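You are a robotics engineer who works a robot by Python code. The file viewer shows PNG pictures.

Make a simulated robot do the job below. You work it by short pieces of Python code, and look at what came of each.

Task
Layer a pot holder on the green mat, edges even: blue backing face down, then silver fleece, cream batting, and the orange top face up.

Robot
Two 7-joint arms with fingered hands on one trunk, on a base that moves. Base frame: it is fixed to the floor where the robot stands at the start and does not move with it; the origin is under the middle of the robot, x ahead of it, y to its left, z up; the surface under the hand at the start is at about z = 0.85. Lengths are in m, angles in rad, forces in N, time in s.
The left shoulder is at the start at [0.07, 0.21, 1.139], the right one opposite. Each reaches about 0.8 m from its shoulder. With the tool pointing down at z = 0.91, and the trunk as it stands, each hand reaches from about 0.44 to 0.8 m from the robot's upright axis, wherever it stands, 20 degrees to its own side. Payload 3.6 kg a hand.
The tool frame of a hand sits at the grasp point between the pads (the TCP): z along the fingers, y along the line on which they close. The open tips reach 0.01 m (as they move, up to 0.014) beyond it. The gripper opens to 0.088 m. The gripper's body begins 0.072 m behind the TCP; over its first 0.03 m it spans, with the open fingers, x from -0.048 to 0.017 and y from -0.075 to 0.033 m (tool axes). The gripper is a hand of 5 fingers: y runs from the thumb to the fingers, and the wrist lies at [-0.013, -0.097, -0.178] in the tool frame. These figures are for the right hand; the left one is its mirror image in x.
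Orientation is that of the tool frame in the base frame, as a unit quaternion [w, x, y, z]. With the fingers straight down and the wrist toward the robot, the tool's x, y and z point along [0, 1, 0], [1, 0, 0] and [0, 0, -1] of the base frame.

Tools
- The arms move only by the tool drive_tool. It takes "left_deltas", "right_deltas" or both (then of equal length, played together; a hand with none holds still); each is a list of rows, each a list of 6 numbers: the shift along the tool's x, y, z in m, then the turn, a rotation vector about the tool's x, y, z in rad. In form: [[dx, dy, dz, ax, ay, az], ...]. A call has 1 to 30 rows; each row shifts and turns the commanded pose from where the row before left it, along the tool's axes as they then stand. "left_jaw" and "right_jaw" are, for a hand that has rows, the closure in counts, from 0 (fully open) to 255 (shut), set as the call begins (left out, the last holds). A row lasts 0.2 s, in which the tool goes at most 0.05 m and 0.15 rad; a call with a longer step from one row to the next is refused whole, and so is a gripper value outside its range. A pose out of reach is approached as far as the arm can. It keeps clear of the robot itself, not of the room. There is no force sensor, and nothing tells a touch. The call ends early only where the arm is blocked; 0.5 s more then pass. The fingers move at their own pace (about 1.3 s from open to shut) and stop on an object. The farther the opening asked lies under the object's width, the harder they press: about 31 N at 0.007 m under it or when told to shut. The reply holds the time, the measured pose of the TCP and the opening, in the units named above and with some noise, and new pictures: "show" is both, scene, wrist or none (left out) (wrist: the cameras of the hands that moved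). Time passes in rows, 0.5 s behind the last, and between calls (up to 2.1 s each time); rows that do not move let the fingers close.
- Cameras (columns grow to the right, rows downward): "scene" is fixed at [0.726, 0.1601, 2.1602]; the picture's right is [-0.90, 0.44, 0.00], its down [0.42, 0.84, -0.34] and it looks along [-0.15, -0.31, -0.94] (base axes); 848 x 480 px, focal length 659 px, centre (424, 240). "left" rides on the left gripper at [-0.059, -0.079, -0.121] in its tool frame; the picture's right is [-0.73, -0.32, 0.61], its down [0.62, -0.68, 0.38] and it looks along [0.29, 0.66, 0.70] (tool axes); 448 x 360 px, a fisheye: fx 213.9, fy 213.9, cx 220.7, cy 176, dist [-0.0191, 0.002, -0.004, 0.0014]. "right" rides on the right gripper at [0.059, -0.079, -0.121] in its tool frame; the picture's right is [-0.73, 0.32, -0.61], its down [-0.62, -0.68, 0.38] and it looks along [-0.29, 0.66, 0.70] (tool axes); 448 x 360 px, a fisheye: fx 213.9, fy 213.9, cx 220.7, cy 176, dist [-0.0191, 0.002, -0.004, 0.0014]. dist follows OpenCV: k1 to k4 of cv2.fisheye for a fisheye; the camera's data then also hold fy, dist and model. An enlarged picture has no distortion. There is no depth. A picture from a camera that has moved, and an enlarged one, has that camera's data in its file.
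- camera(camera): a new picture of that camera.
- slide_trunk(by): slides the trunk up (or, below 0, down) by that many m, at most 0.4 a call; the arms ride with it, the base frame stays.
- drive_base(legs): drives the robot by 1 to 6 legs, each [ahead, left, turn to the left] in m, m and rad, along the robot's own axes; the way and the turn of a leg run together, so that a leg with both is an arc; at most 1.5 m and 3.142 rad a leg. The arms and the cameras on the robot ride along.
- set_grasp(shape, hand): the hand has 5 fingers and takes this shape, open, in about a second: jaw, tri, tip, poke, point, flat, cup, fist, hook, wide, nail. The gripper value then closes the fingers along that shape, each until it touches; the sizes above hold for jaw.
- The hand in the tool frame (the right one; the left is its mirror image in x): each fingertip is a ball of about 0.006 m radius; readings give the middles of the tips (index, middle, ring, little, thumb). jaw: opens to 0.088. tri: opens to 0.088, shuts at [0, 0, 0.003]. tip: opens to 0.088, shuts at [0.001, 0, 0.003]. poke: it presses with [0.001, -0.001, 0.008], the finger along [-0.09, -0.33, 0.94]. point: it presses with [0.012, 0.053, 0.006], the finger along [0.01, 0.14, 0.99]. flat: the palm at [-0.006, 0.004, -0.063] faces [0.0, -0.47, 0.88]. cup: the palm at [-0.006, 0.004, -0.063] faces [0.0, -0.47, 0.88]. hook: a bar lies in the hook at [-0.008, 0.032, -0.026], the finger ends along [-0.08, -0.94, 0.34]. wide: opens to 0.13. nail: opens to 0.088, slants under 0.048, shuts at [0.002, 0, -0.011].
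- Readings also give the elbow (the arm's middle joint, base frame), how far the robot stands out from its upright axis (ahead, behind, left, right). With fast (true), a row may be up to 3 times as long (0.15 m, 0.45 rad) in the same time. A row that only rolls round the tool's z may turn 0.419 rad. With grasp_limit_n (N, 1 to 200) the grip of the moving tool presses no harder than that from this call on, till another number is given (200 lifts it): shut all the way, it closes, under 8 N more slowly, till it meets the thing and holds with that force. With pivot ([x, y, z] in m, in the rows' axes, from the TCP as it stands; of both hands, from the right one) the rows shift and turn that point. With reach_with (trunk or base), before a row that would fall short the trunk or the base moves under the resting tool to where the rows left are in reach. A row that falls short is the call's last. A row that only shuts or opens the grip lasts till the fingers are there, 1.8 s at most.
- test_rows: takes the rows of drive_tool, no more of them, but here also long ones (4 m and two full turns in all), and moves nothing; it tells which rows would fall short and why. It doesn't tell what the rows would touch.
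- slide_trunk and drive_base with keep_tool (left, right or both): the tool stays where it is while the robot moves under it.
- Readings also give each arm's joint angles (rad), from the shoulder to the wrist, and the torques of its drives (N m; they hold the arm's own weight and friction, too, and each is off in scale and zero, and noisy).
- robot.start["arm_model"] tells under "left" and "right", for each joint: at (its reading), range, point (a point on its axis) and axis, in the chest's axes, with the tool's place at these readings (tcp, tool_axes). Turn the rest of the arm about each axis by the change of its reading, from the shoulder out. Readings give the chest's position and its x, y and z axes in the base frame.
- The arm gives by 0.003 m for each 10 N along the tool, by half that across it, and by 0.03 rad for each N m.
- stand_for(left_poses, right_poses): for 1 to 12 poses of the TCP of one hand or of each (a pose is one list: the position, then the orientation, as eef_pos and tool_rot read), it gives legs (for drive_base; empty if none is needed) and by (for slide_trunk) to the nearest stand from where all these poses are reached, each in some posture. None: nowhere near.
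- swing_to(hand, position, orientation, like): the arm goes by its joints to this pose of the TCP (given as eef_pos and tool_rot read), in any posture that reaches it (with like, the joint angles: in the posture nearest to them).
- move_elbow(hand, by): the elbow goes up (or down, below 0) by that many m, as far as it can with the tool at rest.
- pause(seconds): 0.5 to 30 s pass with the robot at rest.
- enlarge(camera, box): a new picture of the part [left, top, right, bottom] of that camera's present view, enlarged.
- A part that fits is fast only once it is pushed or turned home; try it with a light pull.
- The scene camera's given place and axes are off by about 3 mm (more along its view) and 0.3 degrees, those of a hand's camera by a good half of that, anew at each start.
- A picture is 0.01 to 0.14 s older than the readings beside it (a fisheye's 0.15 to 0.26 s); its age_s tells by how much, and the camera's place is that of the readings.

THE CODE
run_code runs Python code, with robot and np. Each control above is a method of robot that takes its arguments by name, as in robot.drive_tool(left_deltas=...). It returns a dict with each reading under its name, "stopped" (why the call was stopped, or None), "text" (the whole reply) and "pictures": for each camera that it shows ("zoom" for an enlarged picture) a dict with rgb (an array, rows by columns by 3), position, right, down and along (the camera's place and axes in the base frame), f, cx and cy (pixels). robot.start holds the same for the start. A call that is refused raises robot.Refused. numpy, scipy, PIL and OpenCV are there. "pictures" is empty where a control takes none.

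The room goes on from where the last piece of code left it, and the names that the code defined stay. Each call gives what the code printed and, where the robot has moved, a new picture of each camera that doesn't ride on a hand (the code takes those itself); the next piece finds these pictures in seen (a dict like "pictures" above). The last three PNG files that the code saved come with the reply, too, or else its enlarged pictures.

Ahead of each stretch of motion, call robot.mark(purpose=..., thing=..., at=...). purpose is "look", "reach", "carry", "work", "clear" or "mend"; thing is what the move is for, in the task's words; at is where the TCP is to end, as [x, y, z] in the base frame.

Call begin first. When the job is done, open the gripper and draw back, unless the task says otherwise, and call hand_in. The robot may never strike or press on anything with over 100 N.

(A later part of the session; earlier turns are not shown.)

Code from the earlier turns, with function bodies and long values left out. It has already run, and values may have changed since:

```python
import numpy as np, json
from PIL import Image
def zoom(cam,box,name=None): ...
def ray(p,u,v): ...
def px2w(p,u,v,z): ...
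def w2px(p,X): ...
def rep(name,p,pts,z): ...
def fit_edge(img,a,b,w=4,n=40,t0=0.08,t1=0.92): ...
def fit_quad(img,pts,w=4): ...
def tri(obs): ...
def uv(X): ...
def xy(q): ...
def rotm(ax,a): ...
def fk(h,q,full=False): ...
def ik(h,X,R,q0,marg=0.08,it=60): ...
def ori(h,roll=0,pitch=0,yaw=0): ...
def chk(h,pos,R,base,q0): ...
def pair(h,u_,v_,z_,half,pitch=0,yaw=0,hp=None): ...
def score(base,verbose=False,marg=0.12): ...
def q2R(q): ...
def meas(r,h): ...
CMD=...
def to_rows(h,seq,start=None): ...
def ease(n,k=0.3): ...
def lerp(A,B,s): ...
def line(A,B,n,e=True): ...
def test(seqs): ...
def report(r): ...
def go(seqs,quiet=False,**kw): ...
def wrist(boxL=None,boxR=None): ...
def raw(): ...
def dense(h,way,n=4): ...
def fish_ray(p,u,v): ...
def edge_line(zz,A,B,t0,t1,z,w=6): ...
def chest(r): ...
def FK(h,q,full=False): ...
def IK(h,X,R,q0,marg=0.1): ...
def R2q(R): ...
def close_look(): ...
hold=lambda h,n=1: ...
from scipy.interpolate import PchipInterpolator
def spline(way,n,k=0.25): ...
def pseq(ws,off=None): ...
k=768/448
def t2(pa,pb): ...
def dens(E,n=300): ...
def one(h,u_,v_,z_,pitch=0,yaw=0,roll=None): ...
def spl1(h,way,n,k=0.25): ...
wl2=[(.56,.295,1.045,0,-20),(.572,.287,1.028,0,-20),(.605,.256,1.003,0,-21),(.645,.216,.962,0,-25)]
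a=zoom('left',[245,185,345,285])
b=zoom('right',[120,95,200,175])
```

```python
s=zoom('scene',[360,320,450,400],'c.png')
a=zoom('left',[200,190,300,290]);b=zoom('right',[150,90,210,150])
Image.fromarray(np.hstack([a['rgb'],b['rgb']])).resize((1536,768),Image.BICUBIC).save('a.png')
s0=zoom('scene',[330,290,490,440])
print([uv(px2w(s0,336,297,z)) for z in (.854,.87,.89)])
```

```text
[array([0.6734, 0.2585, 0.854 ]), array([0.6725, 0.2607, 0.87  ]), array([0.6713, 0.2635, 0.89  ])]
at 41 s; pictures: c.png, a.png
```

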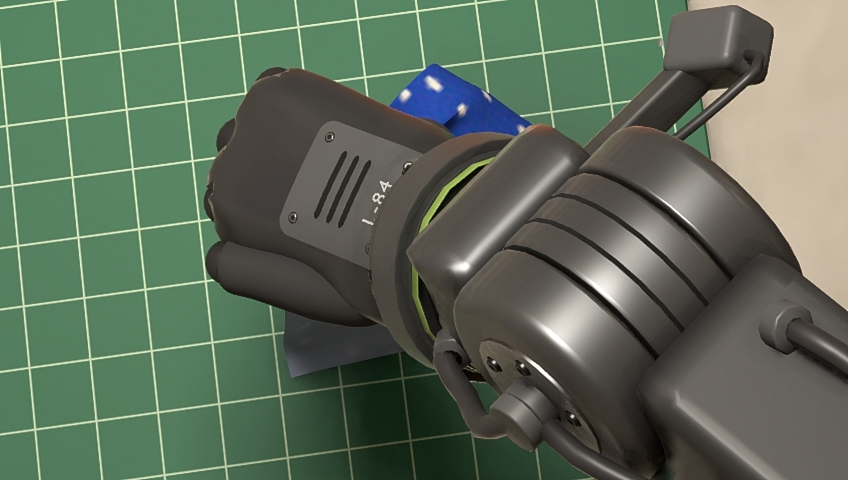

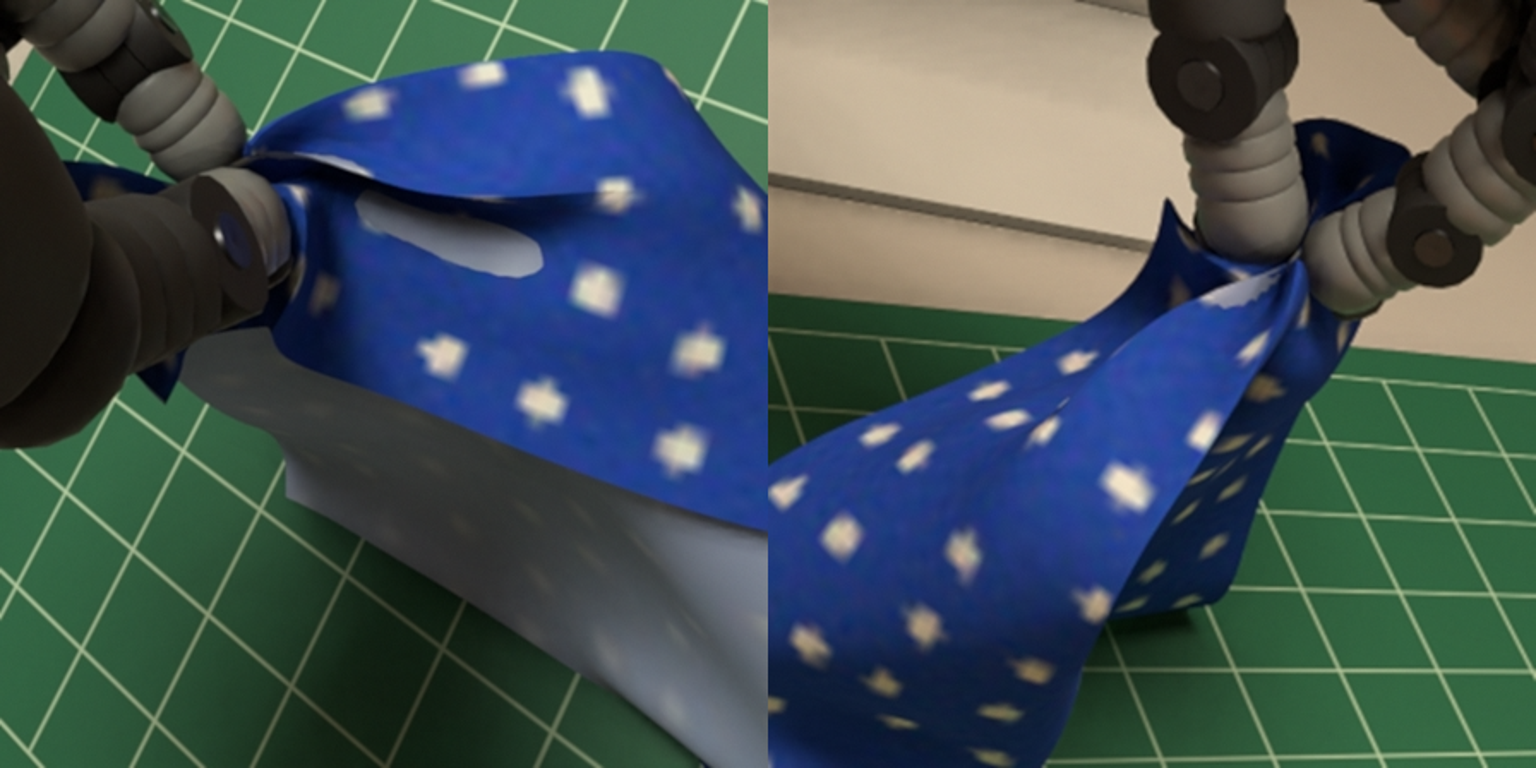

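```python
wl3=[(.645,.216,.962,0,-25),(.668,.178,.935,0,-38),(.688,.143,.898,-3,-55),(.698,.122,.870,-5,-70)]
sL=spl1('left',wl3,11)
t=test({'left':sL})
robot.mark(purpose='carry',thing='blue backing',at=xy(sL[-1][0]).tolist())
r=go({'left':sL});s=zoom('scene',[320,280,480,430],'c.png')
a=zoom('left',[170,130,400,360]);b=zoom('right',[110,70,250,210])
Image.fromarray(np.hstack([a['rgb'],b['rgb']])).resize((1536,768),Image.BICUBIC).save('a.png')
```

```text
every row is in reach
left fingertips at the last pose, as now bent (base frame): [[0.687, -0.175, 0.869], [0.699, -0.171, 0.92], [0.713, -0.171, 0.925], [0.723, -0.173, 0.929], [0.688, -0.163, 0.871]]
left pos [0.6981 0.1219 0.8705] err mm [ 0.1 -0.1  0.5] rot err [-0.22 -0.21 -0.31] open 0.0097
    index [0.6992 0.1145 0.8685] thumb [0.6953 0.1263 0.8706] loc [-0.0011  0.0076  0.0015] [-0.0013 -0.005   0.0004]
    q [1.553, 0.658, -1.826, 1.316, 2.082, -0.913, -0.791] tq [20.51, -0.26, 7.24, -1.53, 0.43, 0.33, 0.12] el [0.45 0.36 1.13]
right pos [0.5995 0.0181 1.0011] err mm [-0.5 -1.9  1.1] rot err [0.07 0.15 0.15] open 0.029
    index [0.6124 0.0356 0.9997] thumb [0.5852 0.0017 0.9959] loc [0.     0.0216 0.0034] [-0.0001 -0.0221  0.0034]
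    q [1.672, 0.588, -1.632, 1.869, 1.578, -0.77, 0.496] tq [16.31, -0.37, 7.21, -0.48, -0.04, 0.34, 0.0] el [ 0.46 -0.37  1.17]
stopped None chest [ 0.1257 -0.0183  1.1424] t 43.6
at 44 s; pictures: scene, c.png, a.png
```

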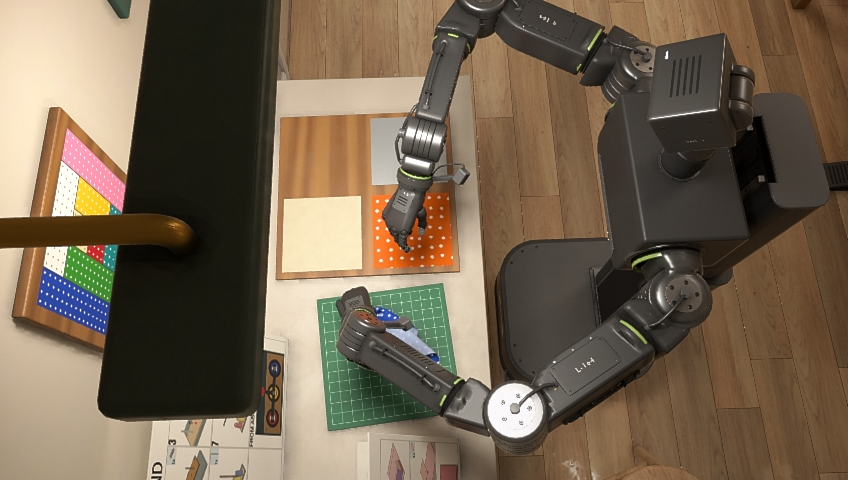

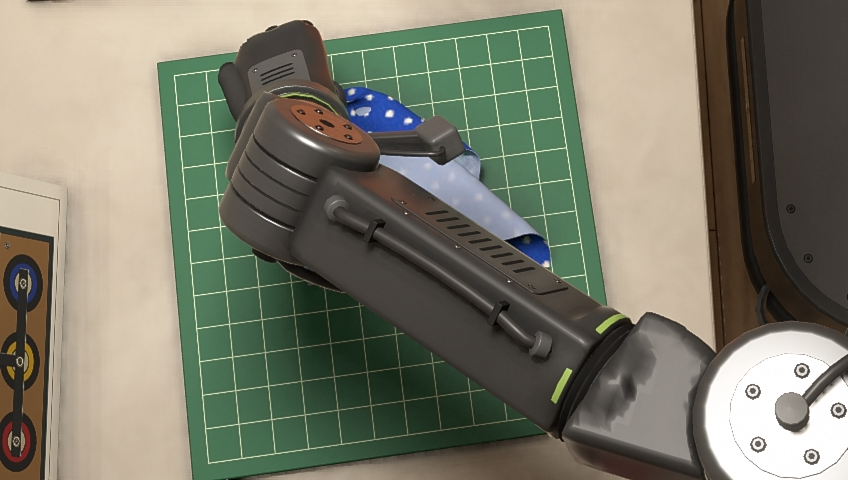

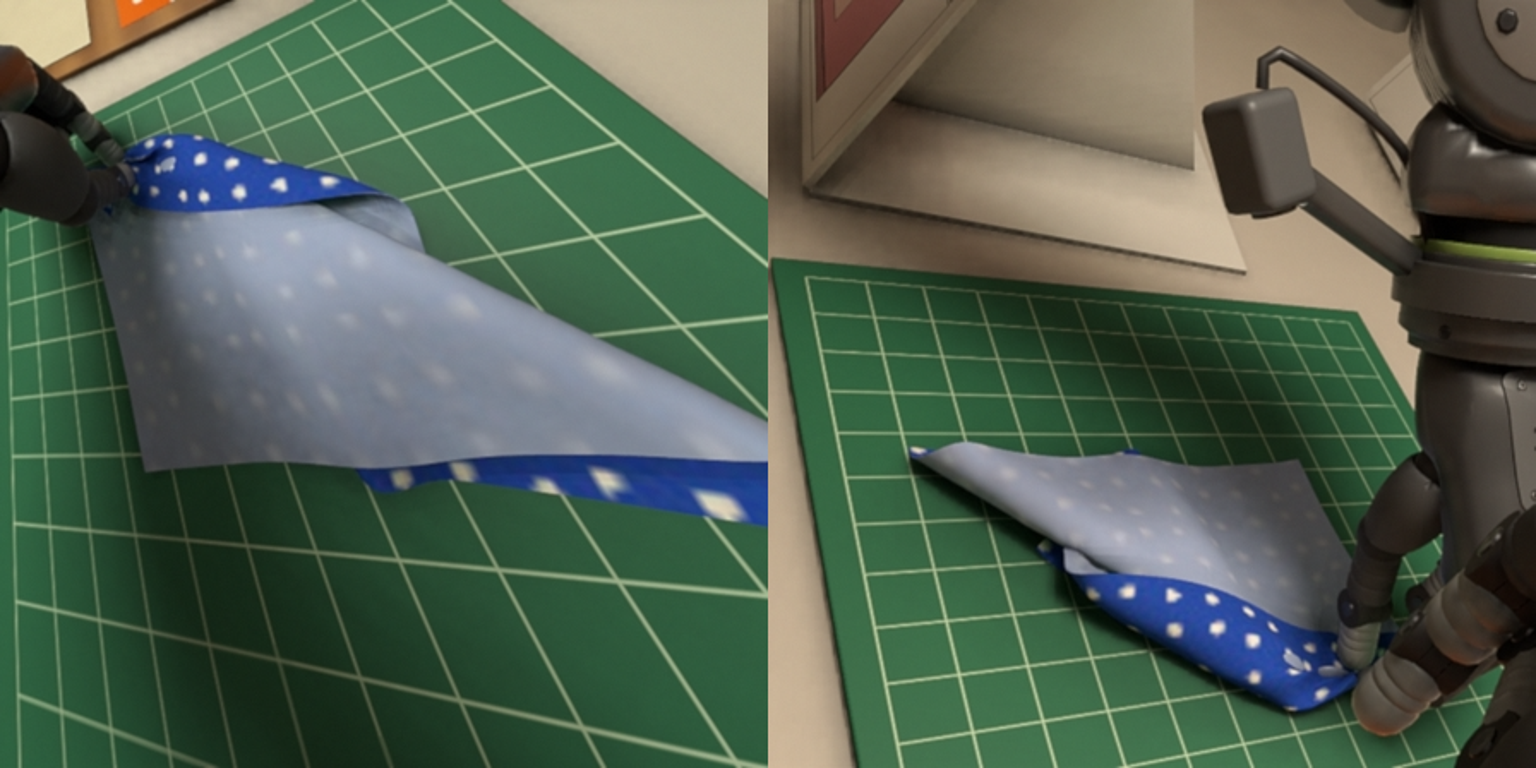

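```python
print('FL',uv(px2w(a,147/k,471/k,.854)),uv(px2w(b,(1298-768)/k,461/k,.854)),'edge',uv(px2w(a,100/k,270/k,.854)))
robot.mark(purpose='mend',thing='blue backing',at=xy([.668,.225,.90]).tolist())
r=go({'left':hold('left')},left_jaw=168,quiet=True)
wl4=[(.698,.122,.870,-5,-70),(.698,.122,.895,-5,-68),(.68,.17,.915,-2,-35),(.655,.225,.905,0,5)]
r=go({'left':spl1('left',wl4,14)});s=zoom('scene',[320,280,480,430],'c.png')
P=raw()
b=zoom('right',[110,70,270,230]);a=zoom('left',[190,90,420,320])
Image.fromarray(np.hstack([a['rgb'],b['rgb']])).resize((1536,768),Image.BICUBIC).save('a.png')
```

```text
FL [0.7122 0.2368 0.854 ] [0.7108 0.2332 0.854 ] edge [0.7245 0.168  0.854 ]
left pos [0.655  0.2259 0.9046] err mm [-0.   0.9 -0.4] rot err [ 0.06 -0.06  0.01] open 0.0315
    index [0.6747 0.2267 0.9018] thumb [0.6332 0.2242 0.9028] loc [0.     0.0197 0.0028] [-0.0004 -0.0218  0.0018]
    q [1.874, 1.054, -2.128, 2.011, 0.944, -0.901, 1.311] tq [15.46, -3.13, 7.05, -1.24, -0.23, 0.34, 0.07] el [0.36 0.44 1.18]
right pos [0.5994 0.0185 1.0011] err mm [-0.6 -1.5  1.1] rot err [-0.14  0.29  0.18] open 0.029
    index [0.6123 0.036  0.9996] thumb [0.5851 0.002  0.996 ] loc [0.     0.0216 0.0034] [-0.0001 -0.0221  0.0034]
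    q [1.676, 0.586, -1.628, 1.868, 1.585, -0.773, 0.492] tq [17.01, -0.04, 7.11, -0.32, -0.09, 0.35, 0.03] el [ 0.46 -0.37  1.17]
stopped None chest [ 0.1251 -0.0168  1.139 ] t 48.1
at 48 s; pictures: scene, c.png, raw.png, a.png
```

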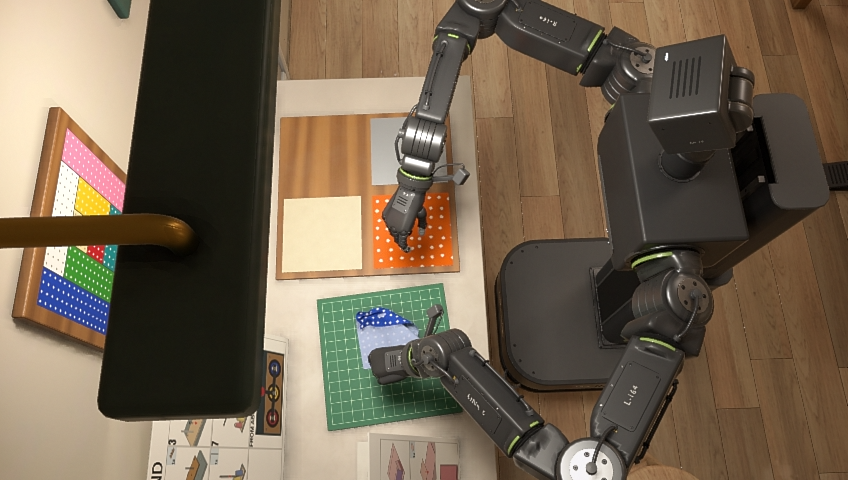

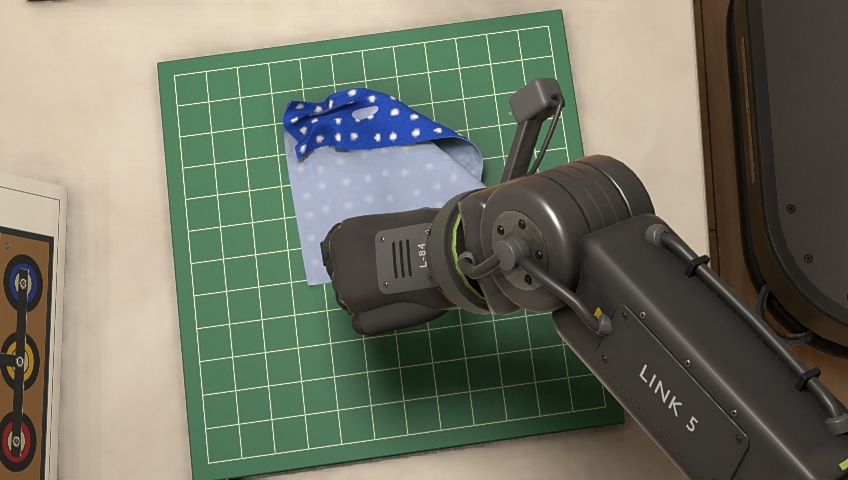

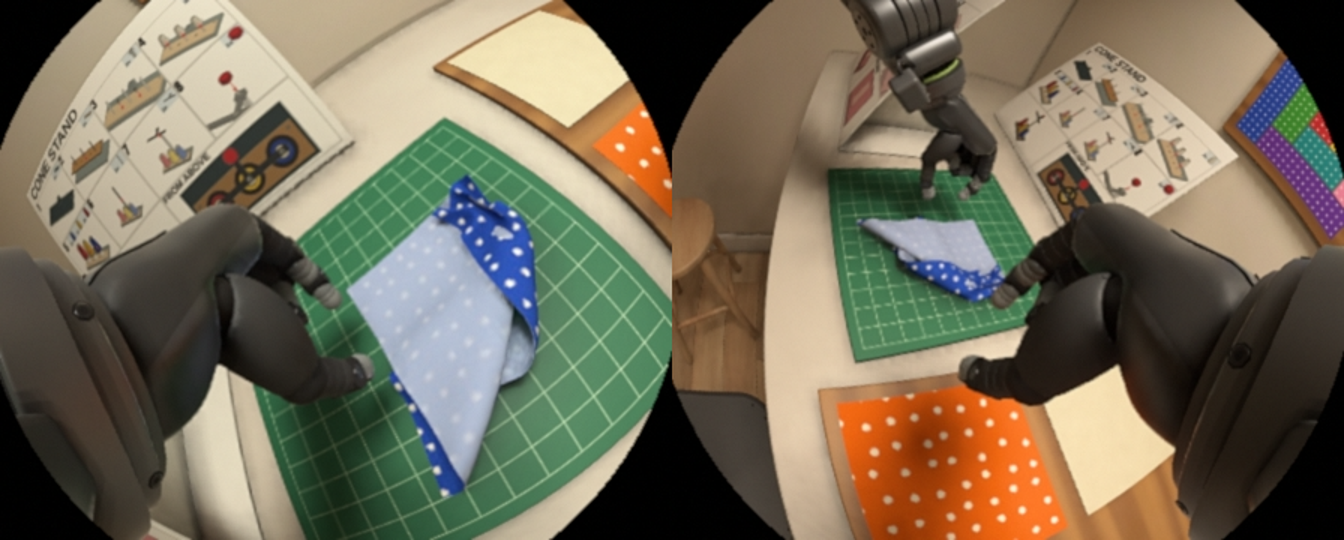

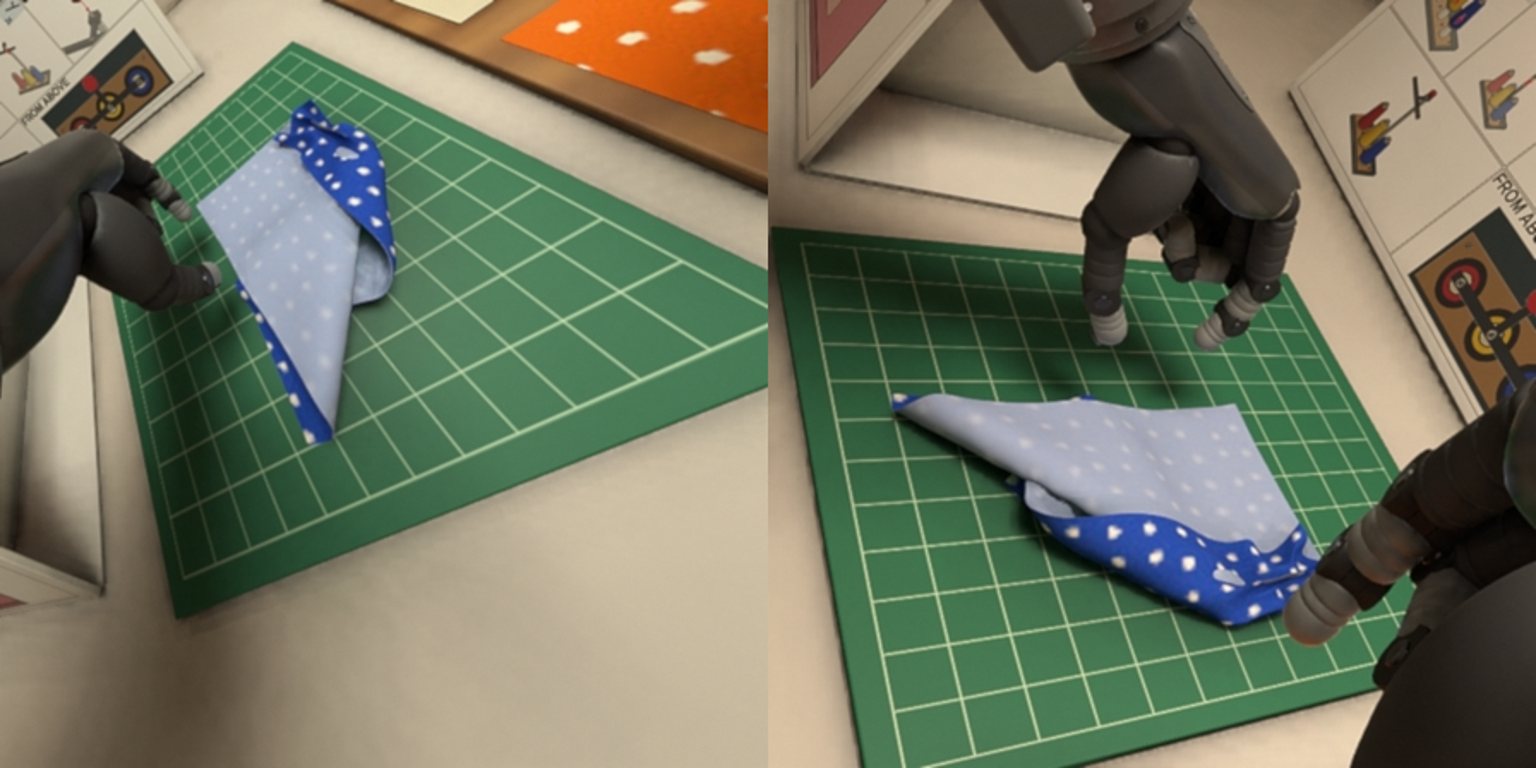

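```python
s=zoom('scene',[345,295,425,365],'c.png')
a=zoom('left',[275,105,375,205]);b=zoom('right',[160,145,230,215])
Image.fromarray(np.hstack([a['rgb'],b['rgb']])).resize((1536,768),Image.BICUBIC).save('a.png')
a2=zoom('left',[245,185,375,335]);b2=zoom('right',[115,120,195,200])
Image.fromarray(np.hstack([a2['rgb'],b2['rgb']])).resize((1536,768),Image.BICUBIC).save('b.png')
```

```text
at 48 s; pictures: c.png, a.png, b.png
```

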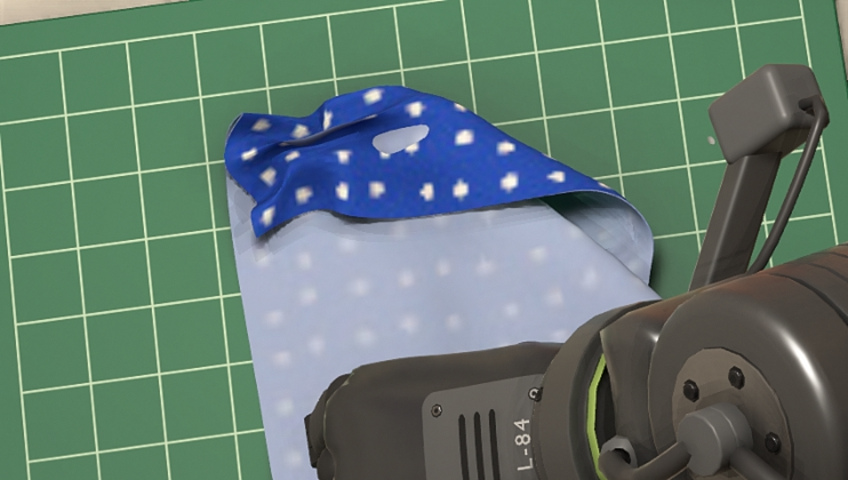

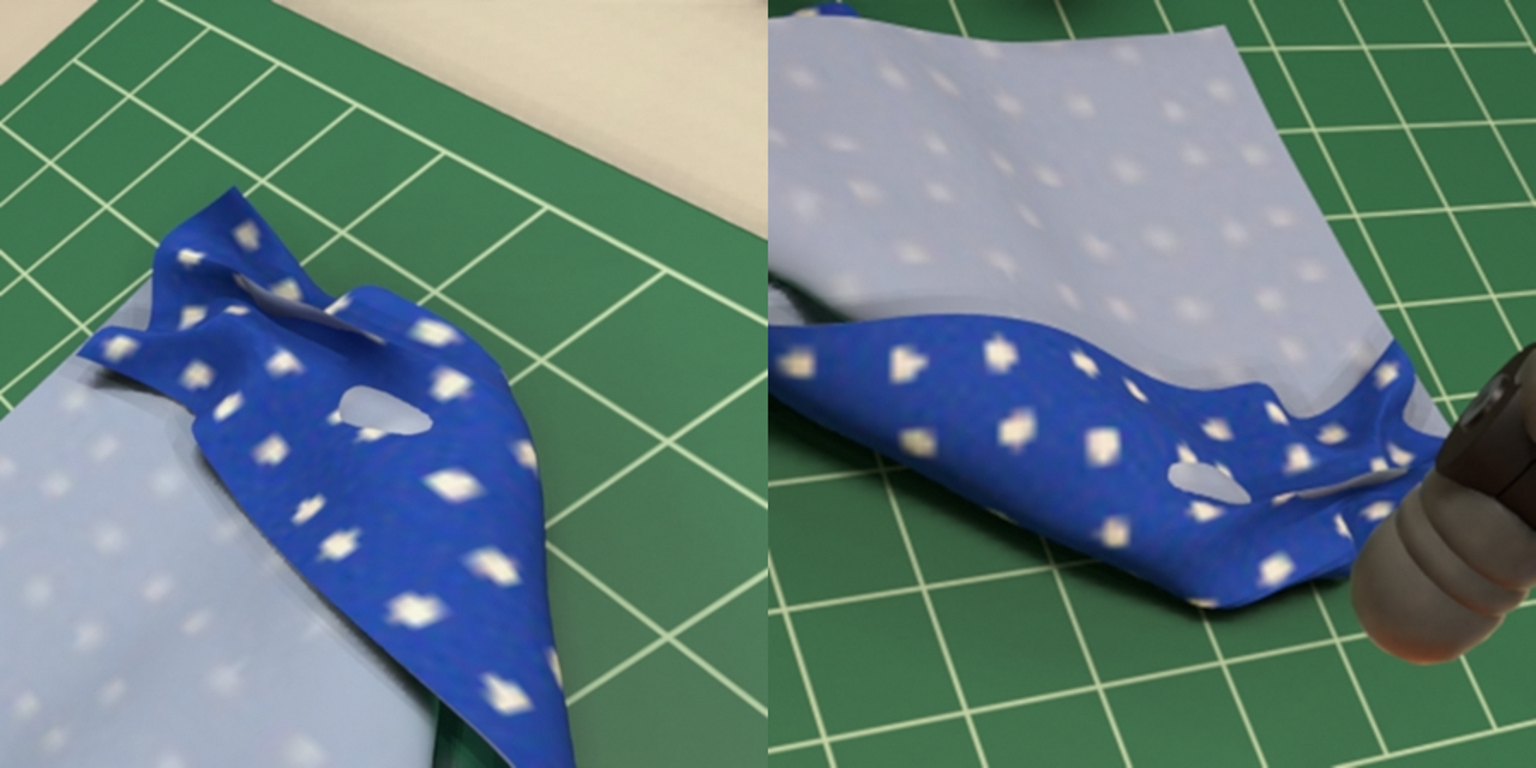

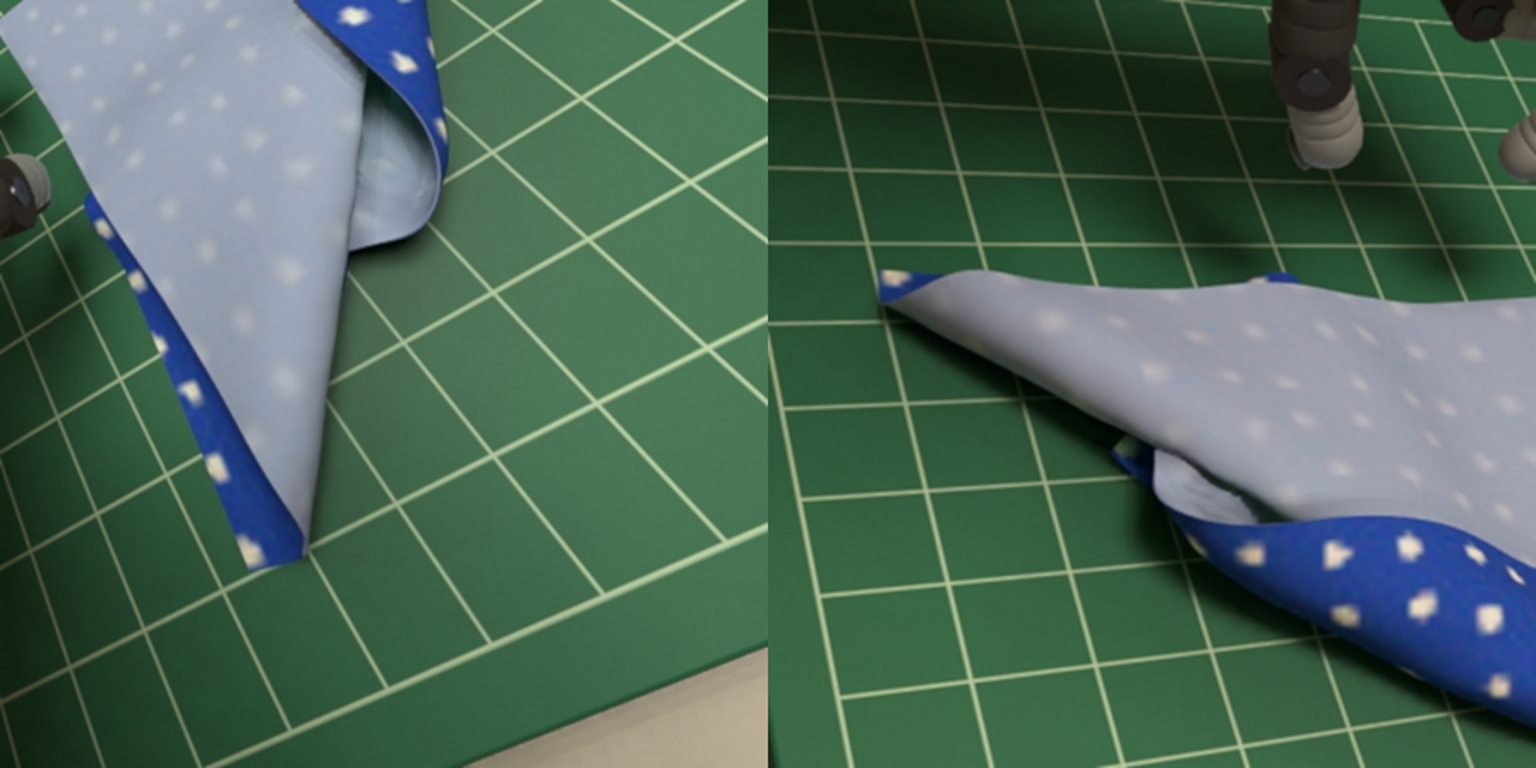

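```python
def t3(pa=None,pb=None,ps=None):
    obs=[]
    if pa: obs.append((a,np.array(pa)/k))
    if pb: obs.append((b,(np.array(pb)-[768,0])/k))
    if ps: obs.append((s,np.array(ps,float)))
    X,e=tri(obs);return uv(X),np.round(np.array(e)*1000,1)
for nm,pa,pb,ps in [('NL',(79,354),(1393,340),(256,237)),('NLdot',(120,347),(1385,373),(266,214)),('d2',(197,374),(1331,433),(303,195)),('d3',(229,405),(1275,412),(343,190)),('d4',(271,450),(1215,429),(376,189)),('d5',(308,508),(1134,389),(427,190)),('d6',(339,545),(1085,363),(460,189)),('d7',(414,609),(1000,353),(509,181)),('d8',(505,692),(906,362),(556,177)),('patch',(385,410),(1210,482),(401,138)),('fold far',(235,187),None,(243,113)),('fold r',(433,332),(1275,568),(373,96)),('r2',(451,383),(1203,510),(416,108)),('r3',(453,484),(1101,444),(464,137)),('edgepk',(193,425),(1260,383),(331,211))]:
    print(nm,*t3(pa,pb,ps),t3(pa,pb)[0] if pb else '')
print('grid check',t3((443,153),None,(264,23))[0])
print('far edge',uv(px2w(s,228,190,.854)),uv(px2w(s,272,478,.854)))
print('FL',uv(px2w(b,(1226-768)/k,25/k,.854)),uv(px2w(a2,1,19/k,.854)),'side',uv(px2w(a2,100/k,200/k,.856)),'FR',uv(px2w(a2,250/k,567/k,.854)))
```

```text
NL [0.7136 0.1547 0.8634] [1.7 0.6 1.6] [0.7144 0.156  0.8619]
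NLdot [0.7104 0.1484 0.8628] [2.  0.7 2.1] [0.7109 0.1498 0.8613]
d2 [0.7004 0.1413 0.8567] [1.6 0.6 1.5] [0.7009 0.1424 0.8554]
d3 [0.6881 0.1418 0.8624] [1.8 0.7 1.7] [0.6884 0.1428 0.8613]
d4 [0.6787 0.1411 0.8593] [1.7 0.6 1.6] [0.679  0.1422 0.8581]
d5 [0.6632 0.1439 0.8667] [1.9 0.6 1.8] [0.6633 0.145  0.8656]
d6 [0.6535 0.145  0.8722] [2.  0.9 1.5] [0.6536 0.146  0.8711]
d7 [0.6391 0.1442 0.8763] [1.9 0.8 1.5] [0.639  0.145  0.8754]
d8 [0.6253 0.1432 0.876 ] [1.8 0.8 1.3] [0.625  0.1438 0.8755]
patch [0.6708 0.1273 0.8658] [1.7 1.1 1.2] [0.6708 0.128  0.8652]
fold far [0.717  0.1192 0.8707] [1.3 1.3] 
fold r [0.679  0.1138 0.8626] [1.6 0.8 1.4] [0.6792 0.1146 0.8617]
r2 [0.666  0.1199 0.8703] [1.6 0.8 1.3] [0.6662 0.1206 0.8695]
r3 [0.6519 0.1299 0.8734] [1.7 0.7 1.4] [0.6518 0.1307 0.8727]
edgepk [0.6902 0.148  0.8603] [1.7 1.7 3.2] [0.6885 0.149  0.8608]
grid check [0.7124 0.0874 0.8515]
far edge [0.7231 0.1367 0.854 ] [0.7113 0.2216 0.854 ]
FL [0.7111 0.2346 0.854 ] [0.7086 0.2316 0.854 ] side [0.635  0.2249 0.856 ] FR [0.5567 0.2283 0.854 ]
at 48 s; pictures: none, as the robot has not moved
```

```python
def tipat(h,P,R,loc): return np.array(P,float)-R@np.array(loc),R
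PL=one('left',.688,.2106,.872,0,9,roll=20)
RR=one('right',0,0,0,-12,68,roll=10)[1];locI=[0,0.031,0.004]
PRh=tipat('right',(.657,.160,.90),RR,locI)
stroke=[(.657,.160,.864),(.672,.135,.863),(.704,.120,.862),(.718,.075,.8615)]
sL=line(CMD['left'],(PL[0]+[0,0,.01],PL[1]),8,True)+line((PL[0]+[0,0,.01],PL[1]),PL,2)
sR=line(CMD['right'],PRh,10)
t=test({'left':sL+[sL[-1]]*4,'right':sR+[tipat('right',q,RR,locI) for q in stroke]})
cp,cR=chest(r)
def camp(h,P): return P[0]+P[1]@np.array([0.059 if h=='right' else -0.059,-0.079,-0.121])
print(camp('left',PL),camp('right',tipat('right',stroke[0],RR,locI)))
q=np.array(r['right_joint angles'])
for w in stroke:
    q,e=IK('right',*tipat('right',w,RR,locI),q);print(q.round(2),e,FK('right',q,True)[2][[3,5,6]].round(2).tolist())
q,e=IK('left',*PL,r['left_joint angles']);print(q.round(2),e,FK('left',q,True)[2][[3,5,6]].round(2).tolist())
```

```text
every row is in reach
left fingertips at the last pose, as now bent (base frame): [[0.734, -0.09, 0.87], [0.718, -0.063, 0.908], [0.72, -0.047, 0.91], [0.722, -0.036, 0.911], [0.694, -0.078, 0.871]]
right fingertips at the last pose, as now bent (base frame): [[0.681, -0.228, 0.865], [0.684, -0.249, 0.911], [0.694, -0.26, 0.915], [0.701, -0.267, 0.919], [0.655, -0.26, 0.875]]
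[0.6113 0.187  1.0059] [0.603  0.0923 1.018 ]
[ 1.35 -0.13 -1.42  0.84  1.61 -1.2  -0.33] 3.213215758110039e-16 [[0.49, -0.16, 1.08], [0.68, 0.06, 1.06], [0.68, 0.09, 1.01]]
[ 1.34 -0.08 -1.38  0.83  1.6  -1.22 -0.38] 3.238040528753396e-16 [[0.49, -0.17, 1.07], [0.69, 0.04, 1.06], [0.69, 0.06, 1.01]]
[ 1.34 -0.2  -1.25  0.51  1.55 -1.29 -0.6 ] 6.201705199038522e-16 [[0.48, -0.14, 1.08], [0.73, 0.02, 1.06], [0.72, 0.05, 1.01]]
[ 1.34 -0.08 -1.26  0.59  1.58 -1.31 -0.63] 3.16442932800588e-16 [[0.49, -0.17, 1.08], [0.74, -0.02, 1.06], [0.74, 0.0, 1.01]]
[ 1.18  1.07 -1.41  1.83  0.93 -0.82  1.19] 4.267224861289378e-16 [[0.36, 0.45, 1.08], [0.58, 0.27, 1.03], [0.62, 0.26, 0.99]]
at 48 s; pictures: scene
```

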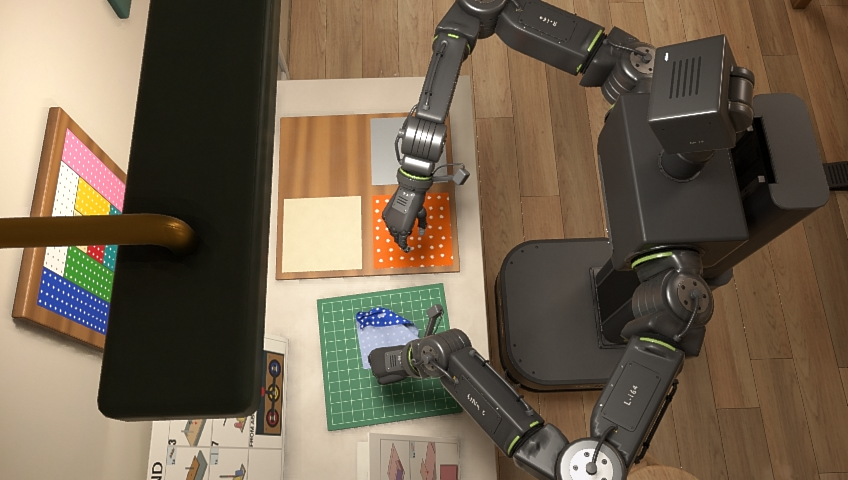

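```python
robot.mark(purpose='mend',thing='blue backing',at=xy(PRh[0]).tolist())
PL=one('left',.688,.2106,.8602,0,9,roll=20)
PRh=tipat('right',(.657,.155,.895),RR,locI)
sL=line(CMD['left'],(PL[0]+[0,0,.014],PL[1]),7,True)+line((PL[0]+[0,0,.014],PL[1]),PL,4)
sR=line(CMD['right'],PRh,11)
r=go({'left':sL,'right':sR},right_jaw=110)
P=raw();s=zoom('scene',[320,260,480,410],'c.png')
```

```text
left pos [0.6884 0.2124 0.8667] err mm [0.4 1.8 6.5] rot err [ 0.14  0.09 -0.3 ] open 0.0298
    index [0.7093 0.213  0.8638] thumb [0.6679 0.2088 0.8641] loc [-0.0007  0.0208  0.0033] [-0.0002 -0.0208  0.0029]
    q [1.709, 1.025, -2.1, 1.826, 0.939, -0.578, 1.435] tq [8.22, -2.61, 1.71, -0.18, 0.18, -0.04, -0.01] el [0.37 0.44 1.15]
right pos [0.6501 0.1265 0.906 ] err mm [0.4 0.1 0.8] rot err [ 0.15 -0.1  -0.03] open 0.05
    index [0.6586 0.1547 0.8959] thumb [0.6405 0.0964 0.9092] loc [-0.0012  0.0309  0.0037] [ 0.0003 -0.0316  0.0034]
    q [1.503, -0.093, -1.613, 0.897, 1.848, -1.131, -0.3] tq [20.27, 0.09, 5.3, 0.16, 0.12, 0.17, 0.06] el [ 0.49 -0.17  1.12]
stopped None chest [ 0.1222 -0.0174  1.1383] t 51.7
at 52 s; pictures: scene, raw.png, c.png
```

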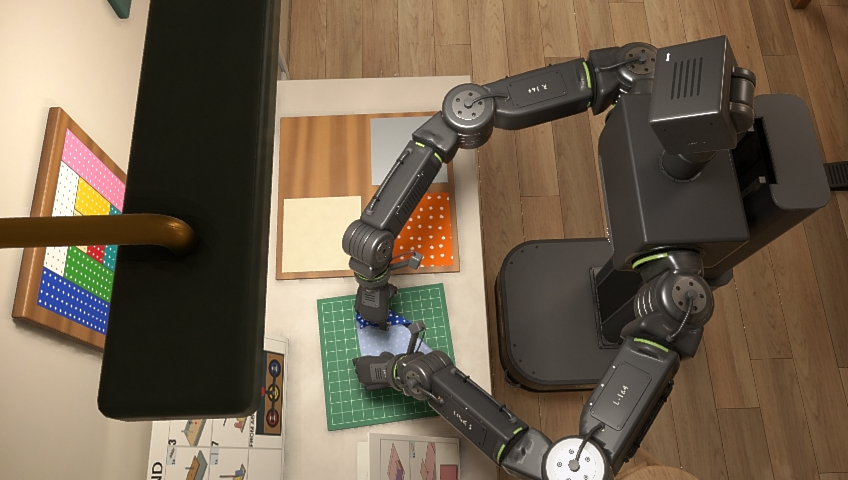

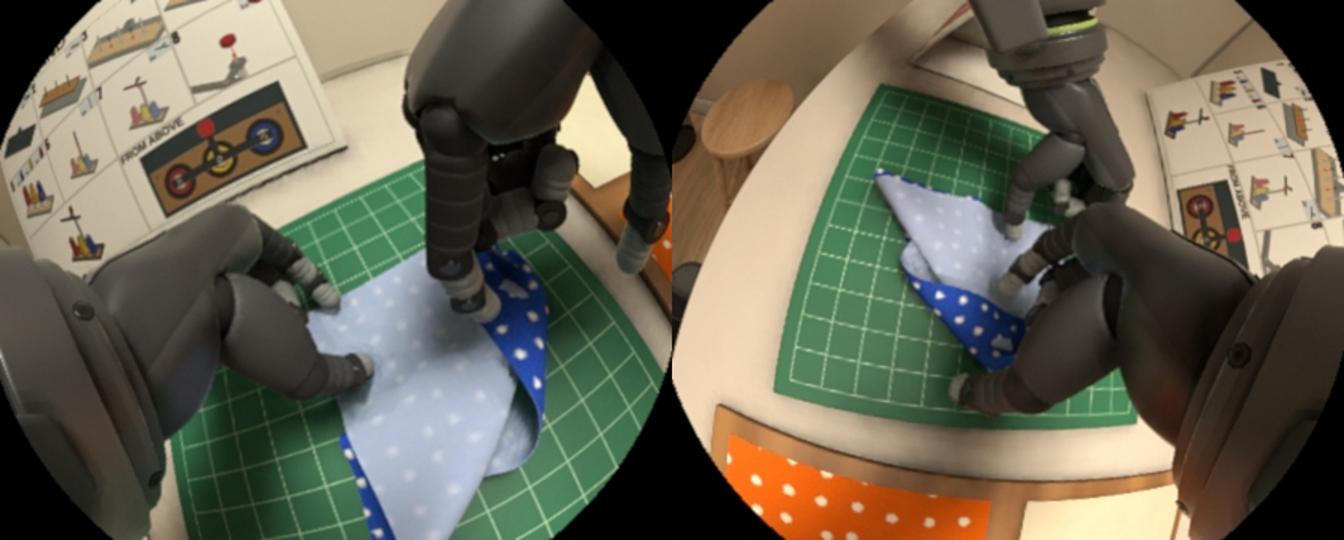

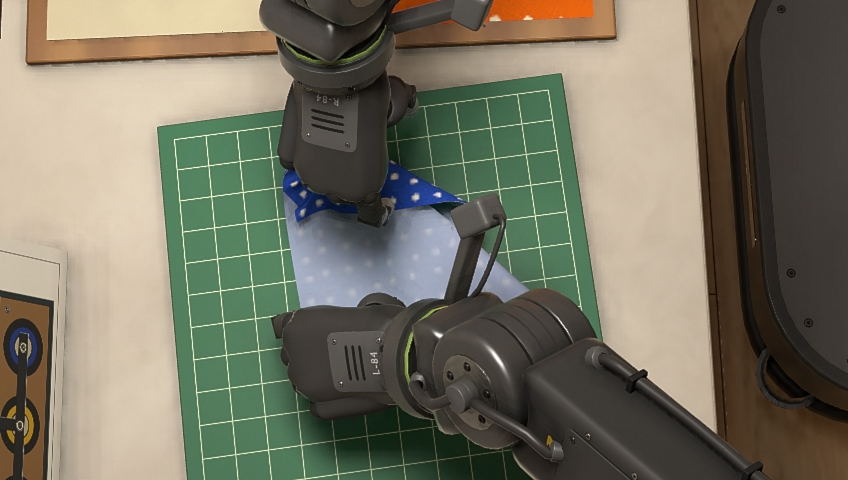

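```python
robot.mark(purpose='mend',thing='blue backing',at=xy([.667,.107,.874]).tolist())
def path(h,pts,n,k_=0.3):
    W=np.array([CMD[h][0]]+[np.array(q,float) for q in pts]);d=np.r_[0,np.cumsum(np.linalg.norm(np.diff(W,axis=0),axis=1))];f=PchipInterpolator(d/d[-1],W)
    return [(f(s_),CMD[h][1].copy()) for s_ in ease(n,k_)]
ti=lambda q:tipat('right',q,RR,locI)[0]
sR=path('right',[ti((.655,.161,.880)),ti((.656,.160,.8655)),ti((.662,.148,.8645)),ti((.672,.135,.864))],10)
sL=line(CMD['left'],(CMD['left'][0]+[0,0,.003],CMD['left'][1]),3);sL+=[sL[-1]]*7
r=go({'left':sL,'right':sR})
def two(bl,br,name='a.png'):
    global a,b
    a=zoom('left',bl);b=zoom('right',br)
    Image.fromarray(np.hstack([a['rgb'],b['rgb']])).resize((1536,768),Image.BICUBIC).save(name)
two([240,130,400,290],[130,130,280,280])
```

```text
left pos [0.6892 0.2117 0.866 ] err mm [1.2 1.1 2.8] rot err [ 0.08 -0.   -0.28] open 0.0319
    index [0.7101 0.2124 0.8631] thumb [0.6671 0.2089 0.8642] loc [-0.0007  0.0208  0.0033] [ 0.0004 -0.0223  0.0018]
    q [1.707, 1.025, -2.096, 1.827, 0.932, -0.579, 1.44] tq [12.08, -0.57, 4.25, -0.49, 0.07, 0.14, 0.0] el [0.37 0.44 1.15]
right pos [0.6652 0.1058 0.8748] err mm [ 0.5 -0.6  0.6] rot err [ 0.03  0.   -0.02] open 0.0509
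    index [0.6737 0.134  0.8646] thumb [0.6556 0.0757 0.8781] loc [-0.0012  0.0309  0.0037] [ 0.0003 -0.0316  0.0034]
    q [1.438, -0.077, -1.6, 0.834, 1.826, -1.126, -0.389] tq [20.02, -0.82, 5.02, 0.04, 0.21, 0.07, 0.02] el [ 0.49 -0.18  1.1 ]
stopped None chest [ 0.1256 -0.0156  1.138 ] t 55.0
at 55 s; pictures: scene, a.png
```

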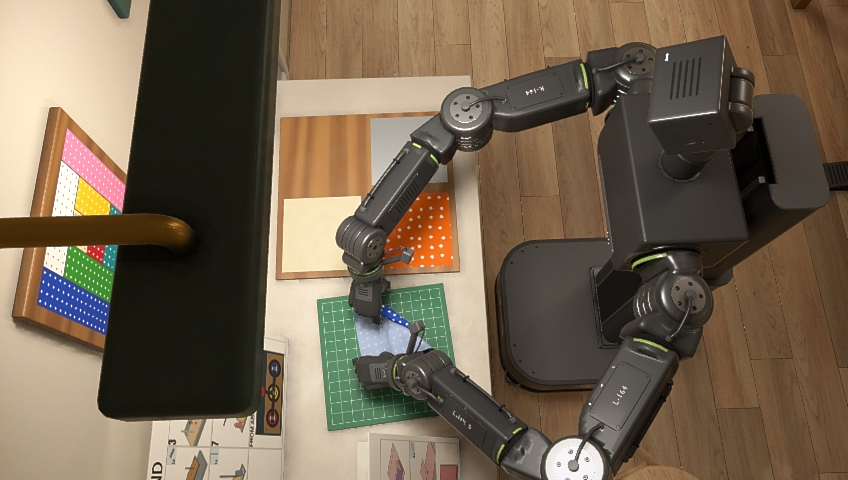

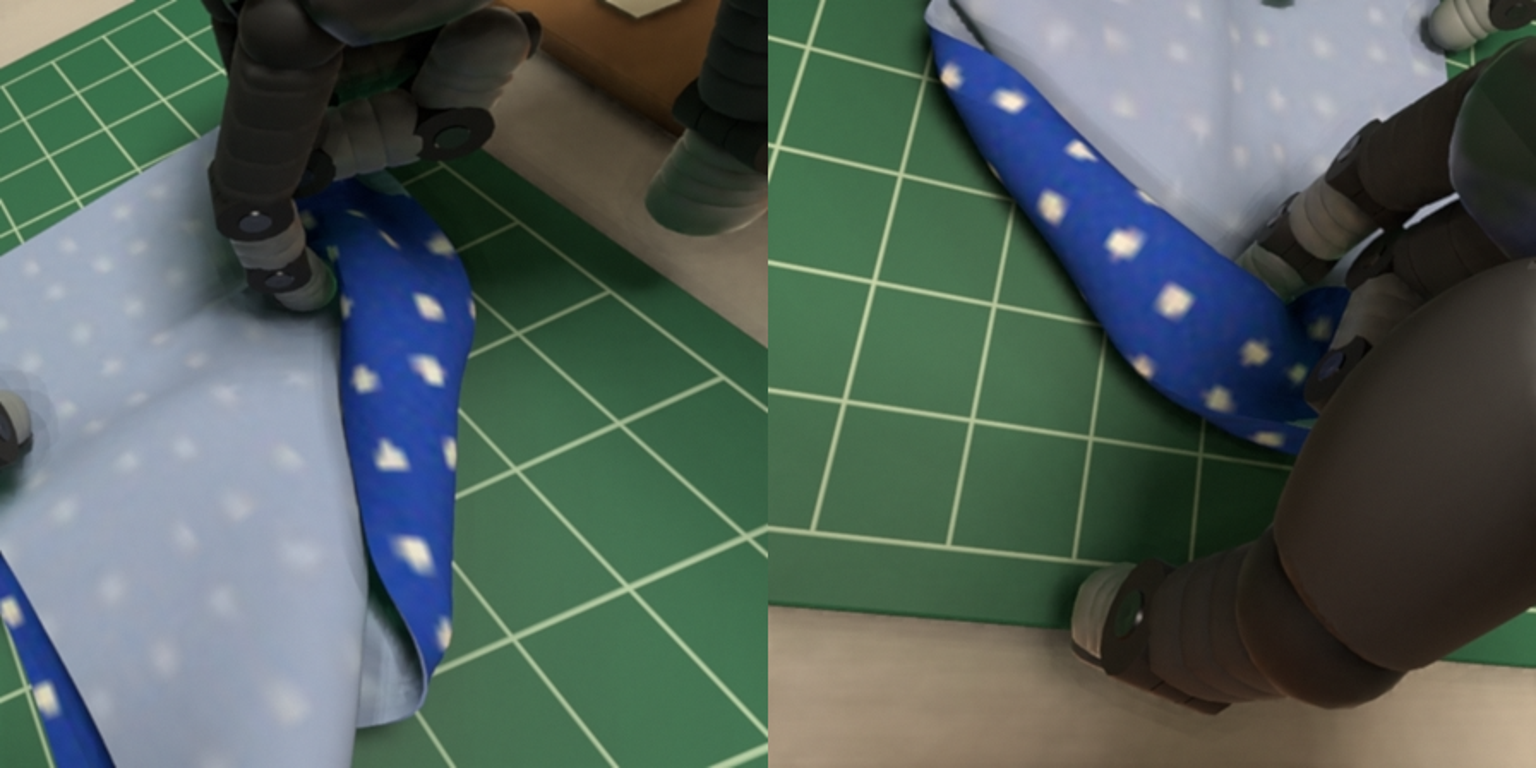

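```python
sR=path('right',[ti((.690,.120,.8635)),ti((.705,.100,.8635)),ti((.712,.082,.8635))],9)
r=go({'right':sR})
two([240,100,400,260],[130,130,280,280]);s=zoom('scene',[330,270,450,380],'c.png')
```

```text
left pos [0.6898 0.2117 0.866 ] err mm [1.8 1.1 2.8] rot err [-0.09 -0.04 -0.21] open 0.0314
    index [0.7107 0.2124 0.8632] thumb [0.669  0.209  0.8644] loc [-0.0007  0.0208  0.0033] [ 0.0004 -0.021   0.0016]
    q [1.707, 1.026, -2.094, 1.827, 0.929, -0.579, 1.443] tq [11.49, -0.54, 3.47, -0.37, 0.22, 0.02, -0.05] el [0.37 0.44 1.15]
right pos [0.7057 0.054  0.8751] err mm [1.  0.6 1.4] rot err [ 0.13  0.12 -0.04] open 0.051
    index [0.7142 0.0822 0.865 ] thumb [0.6961 0.0239 0.8784] loc [-0.0012  0.0309  0.0037] [ 0.0003 -0.0316  0.0034]
    q [1.442, -0.051, -1.59, 0.661, 1.904, -1.192, -0.593] tq [21.12, -1.29, 4.28, -0.04, 0.18, 0.01, 0.0] el [ 0.49 -0.19  1.1 ]
stopped None chest [ 0.126  -0.0158  1.1379] t 57.4
at 57 s; pictures: scene, a.png, c.png
```

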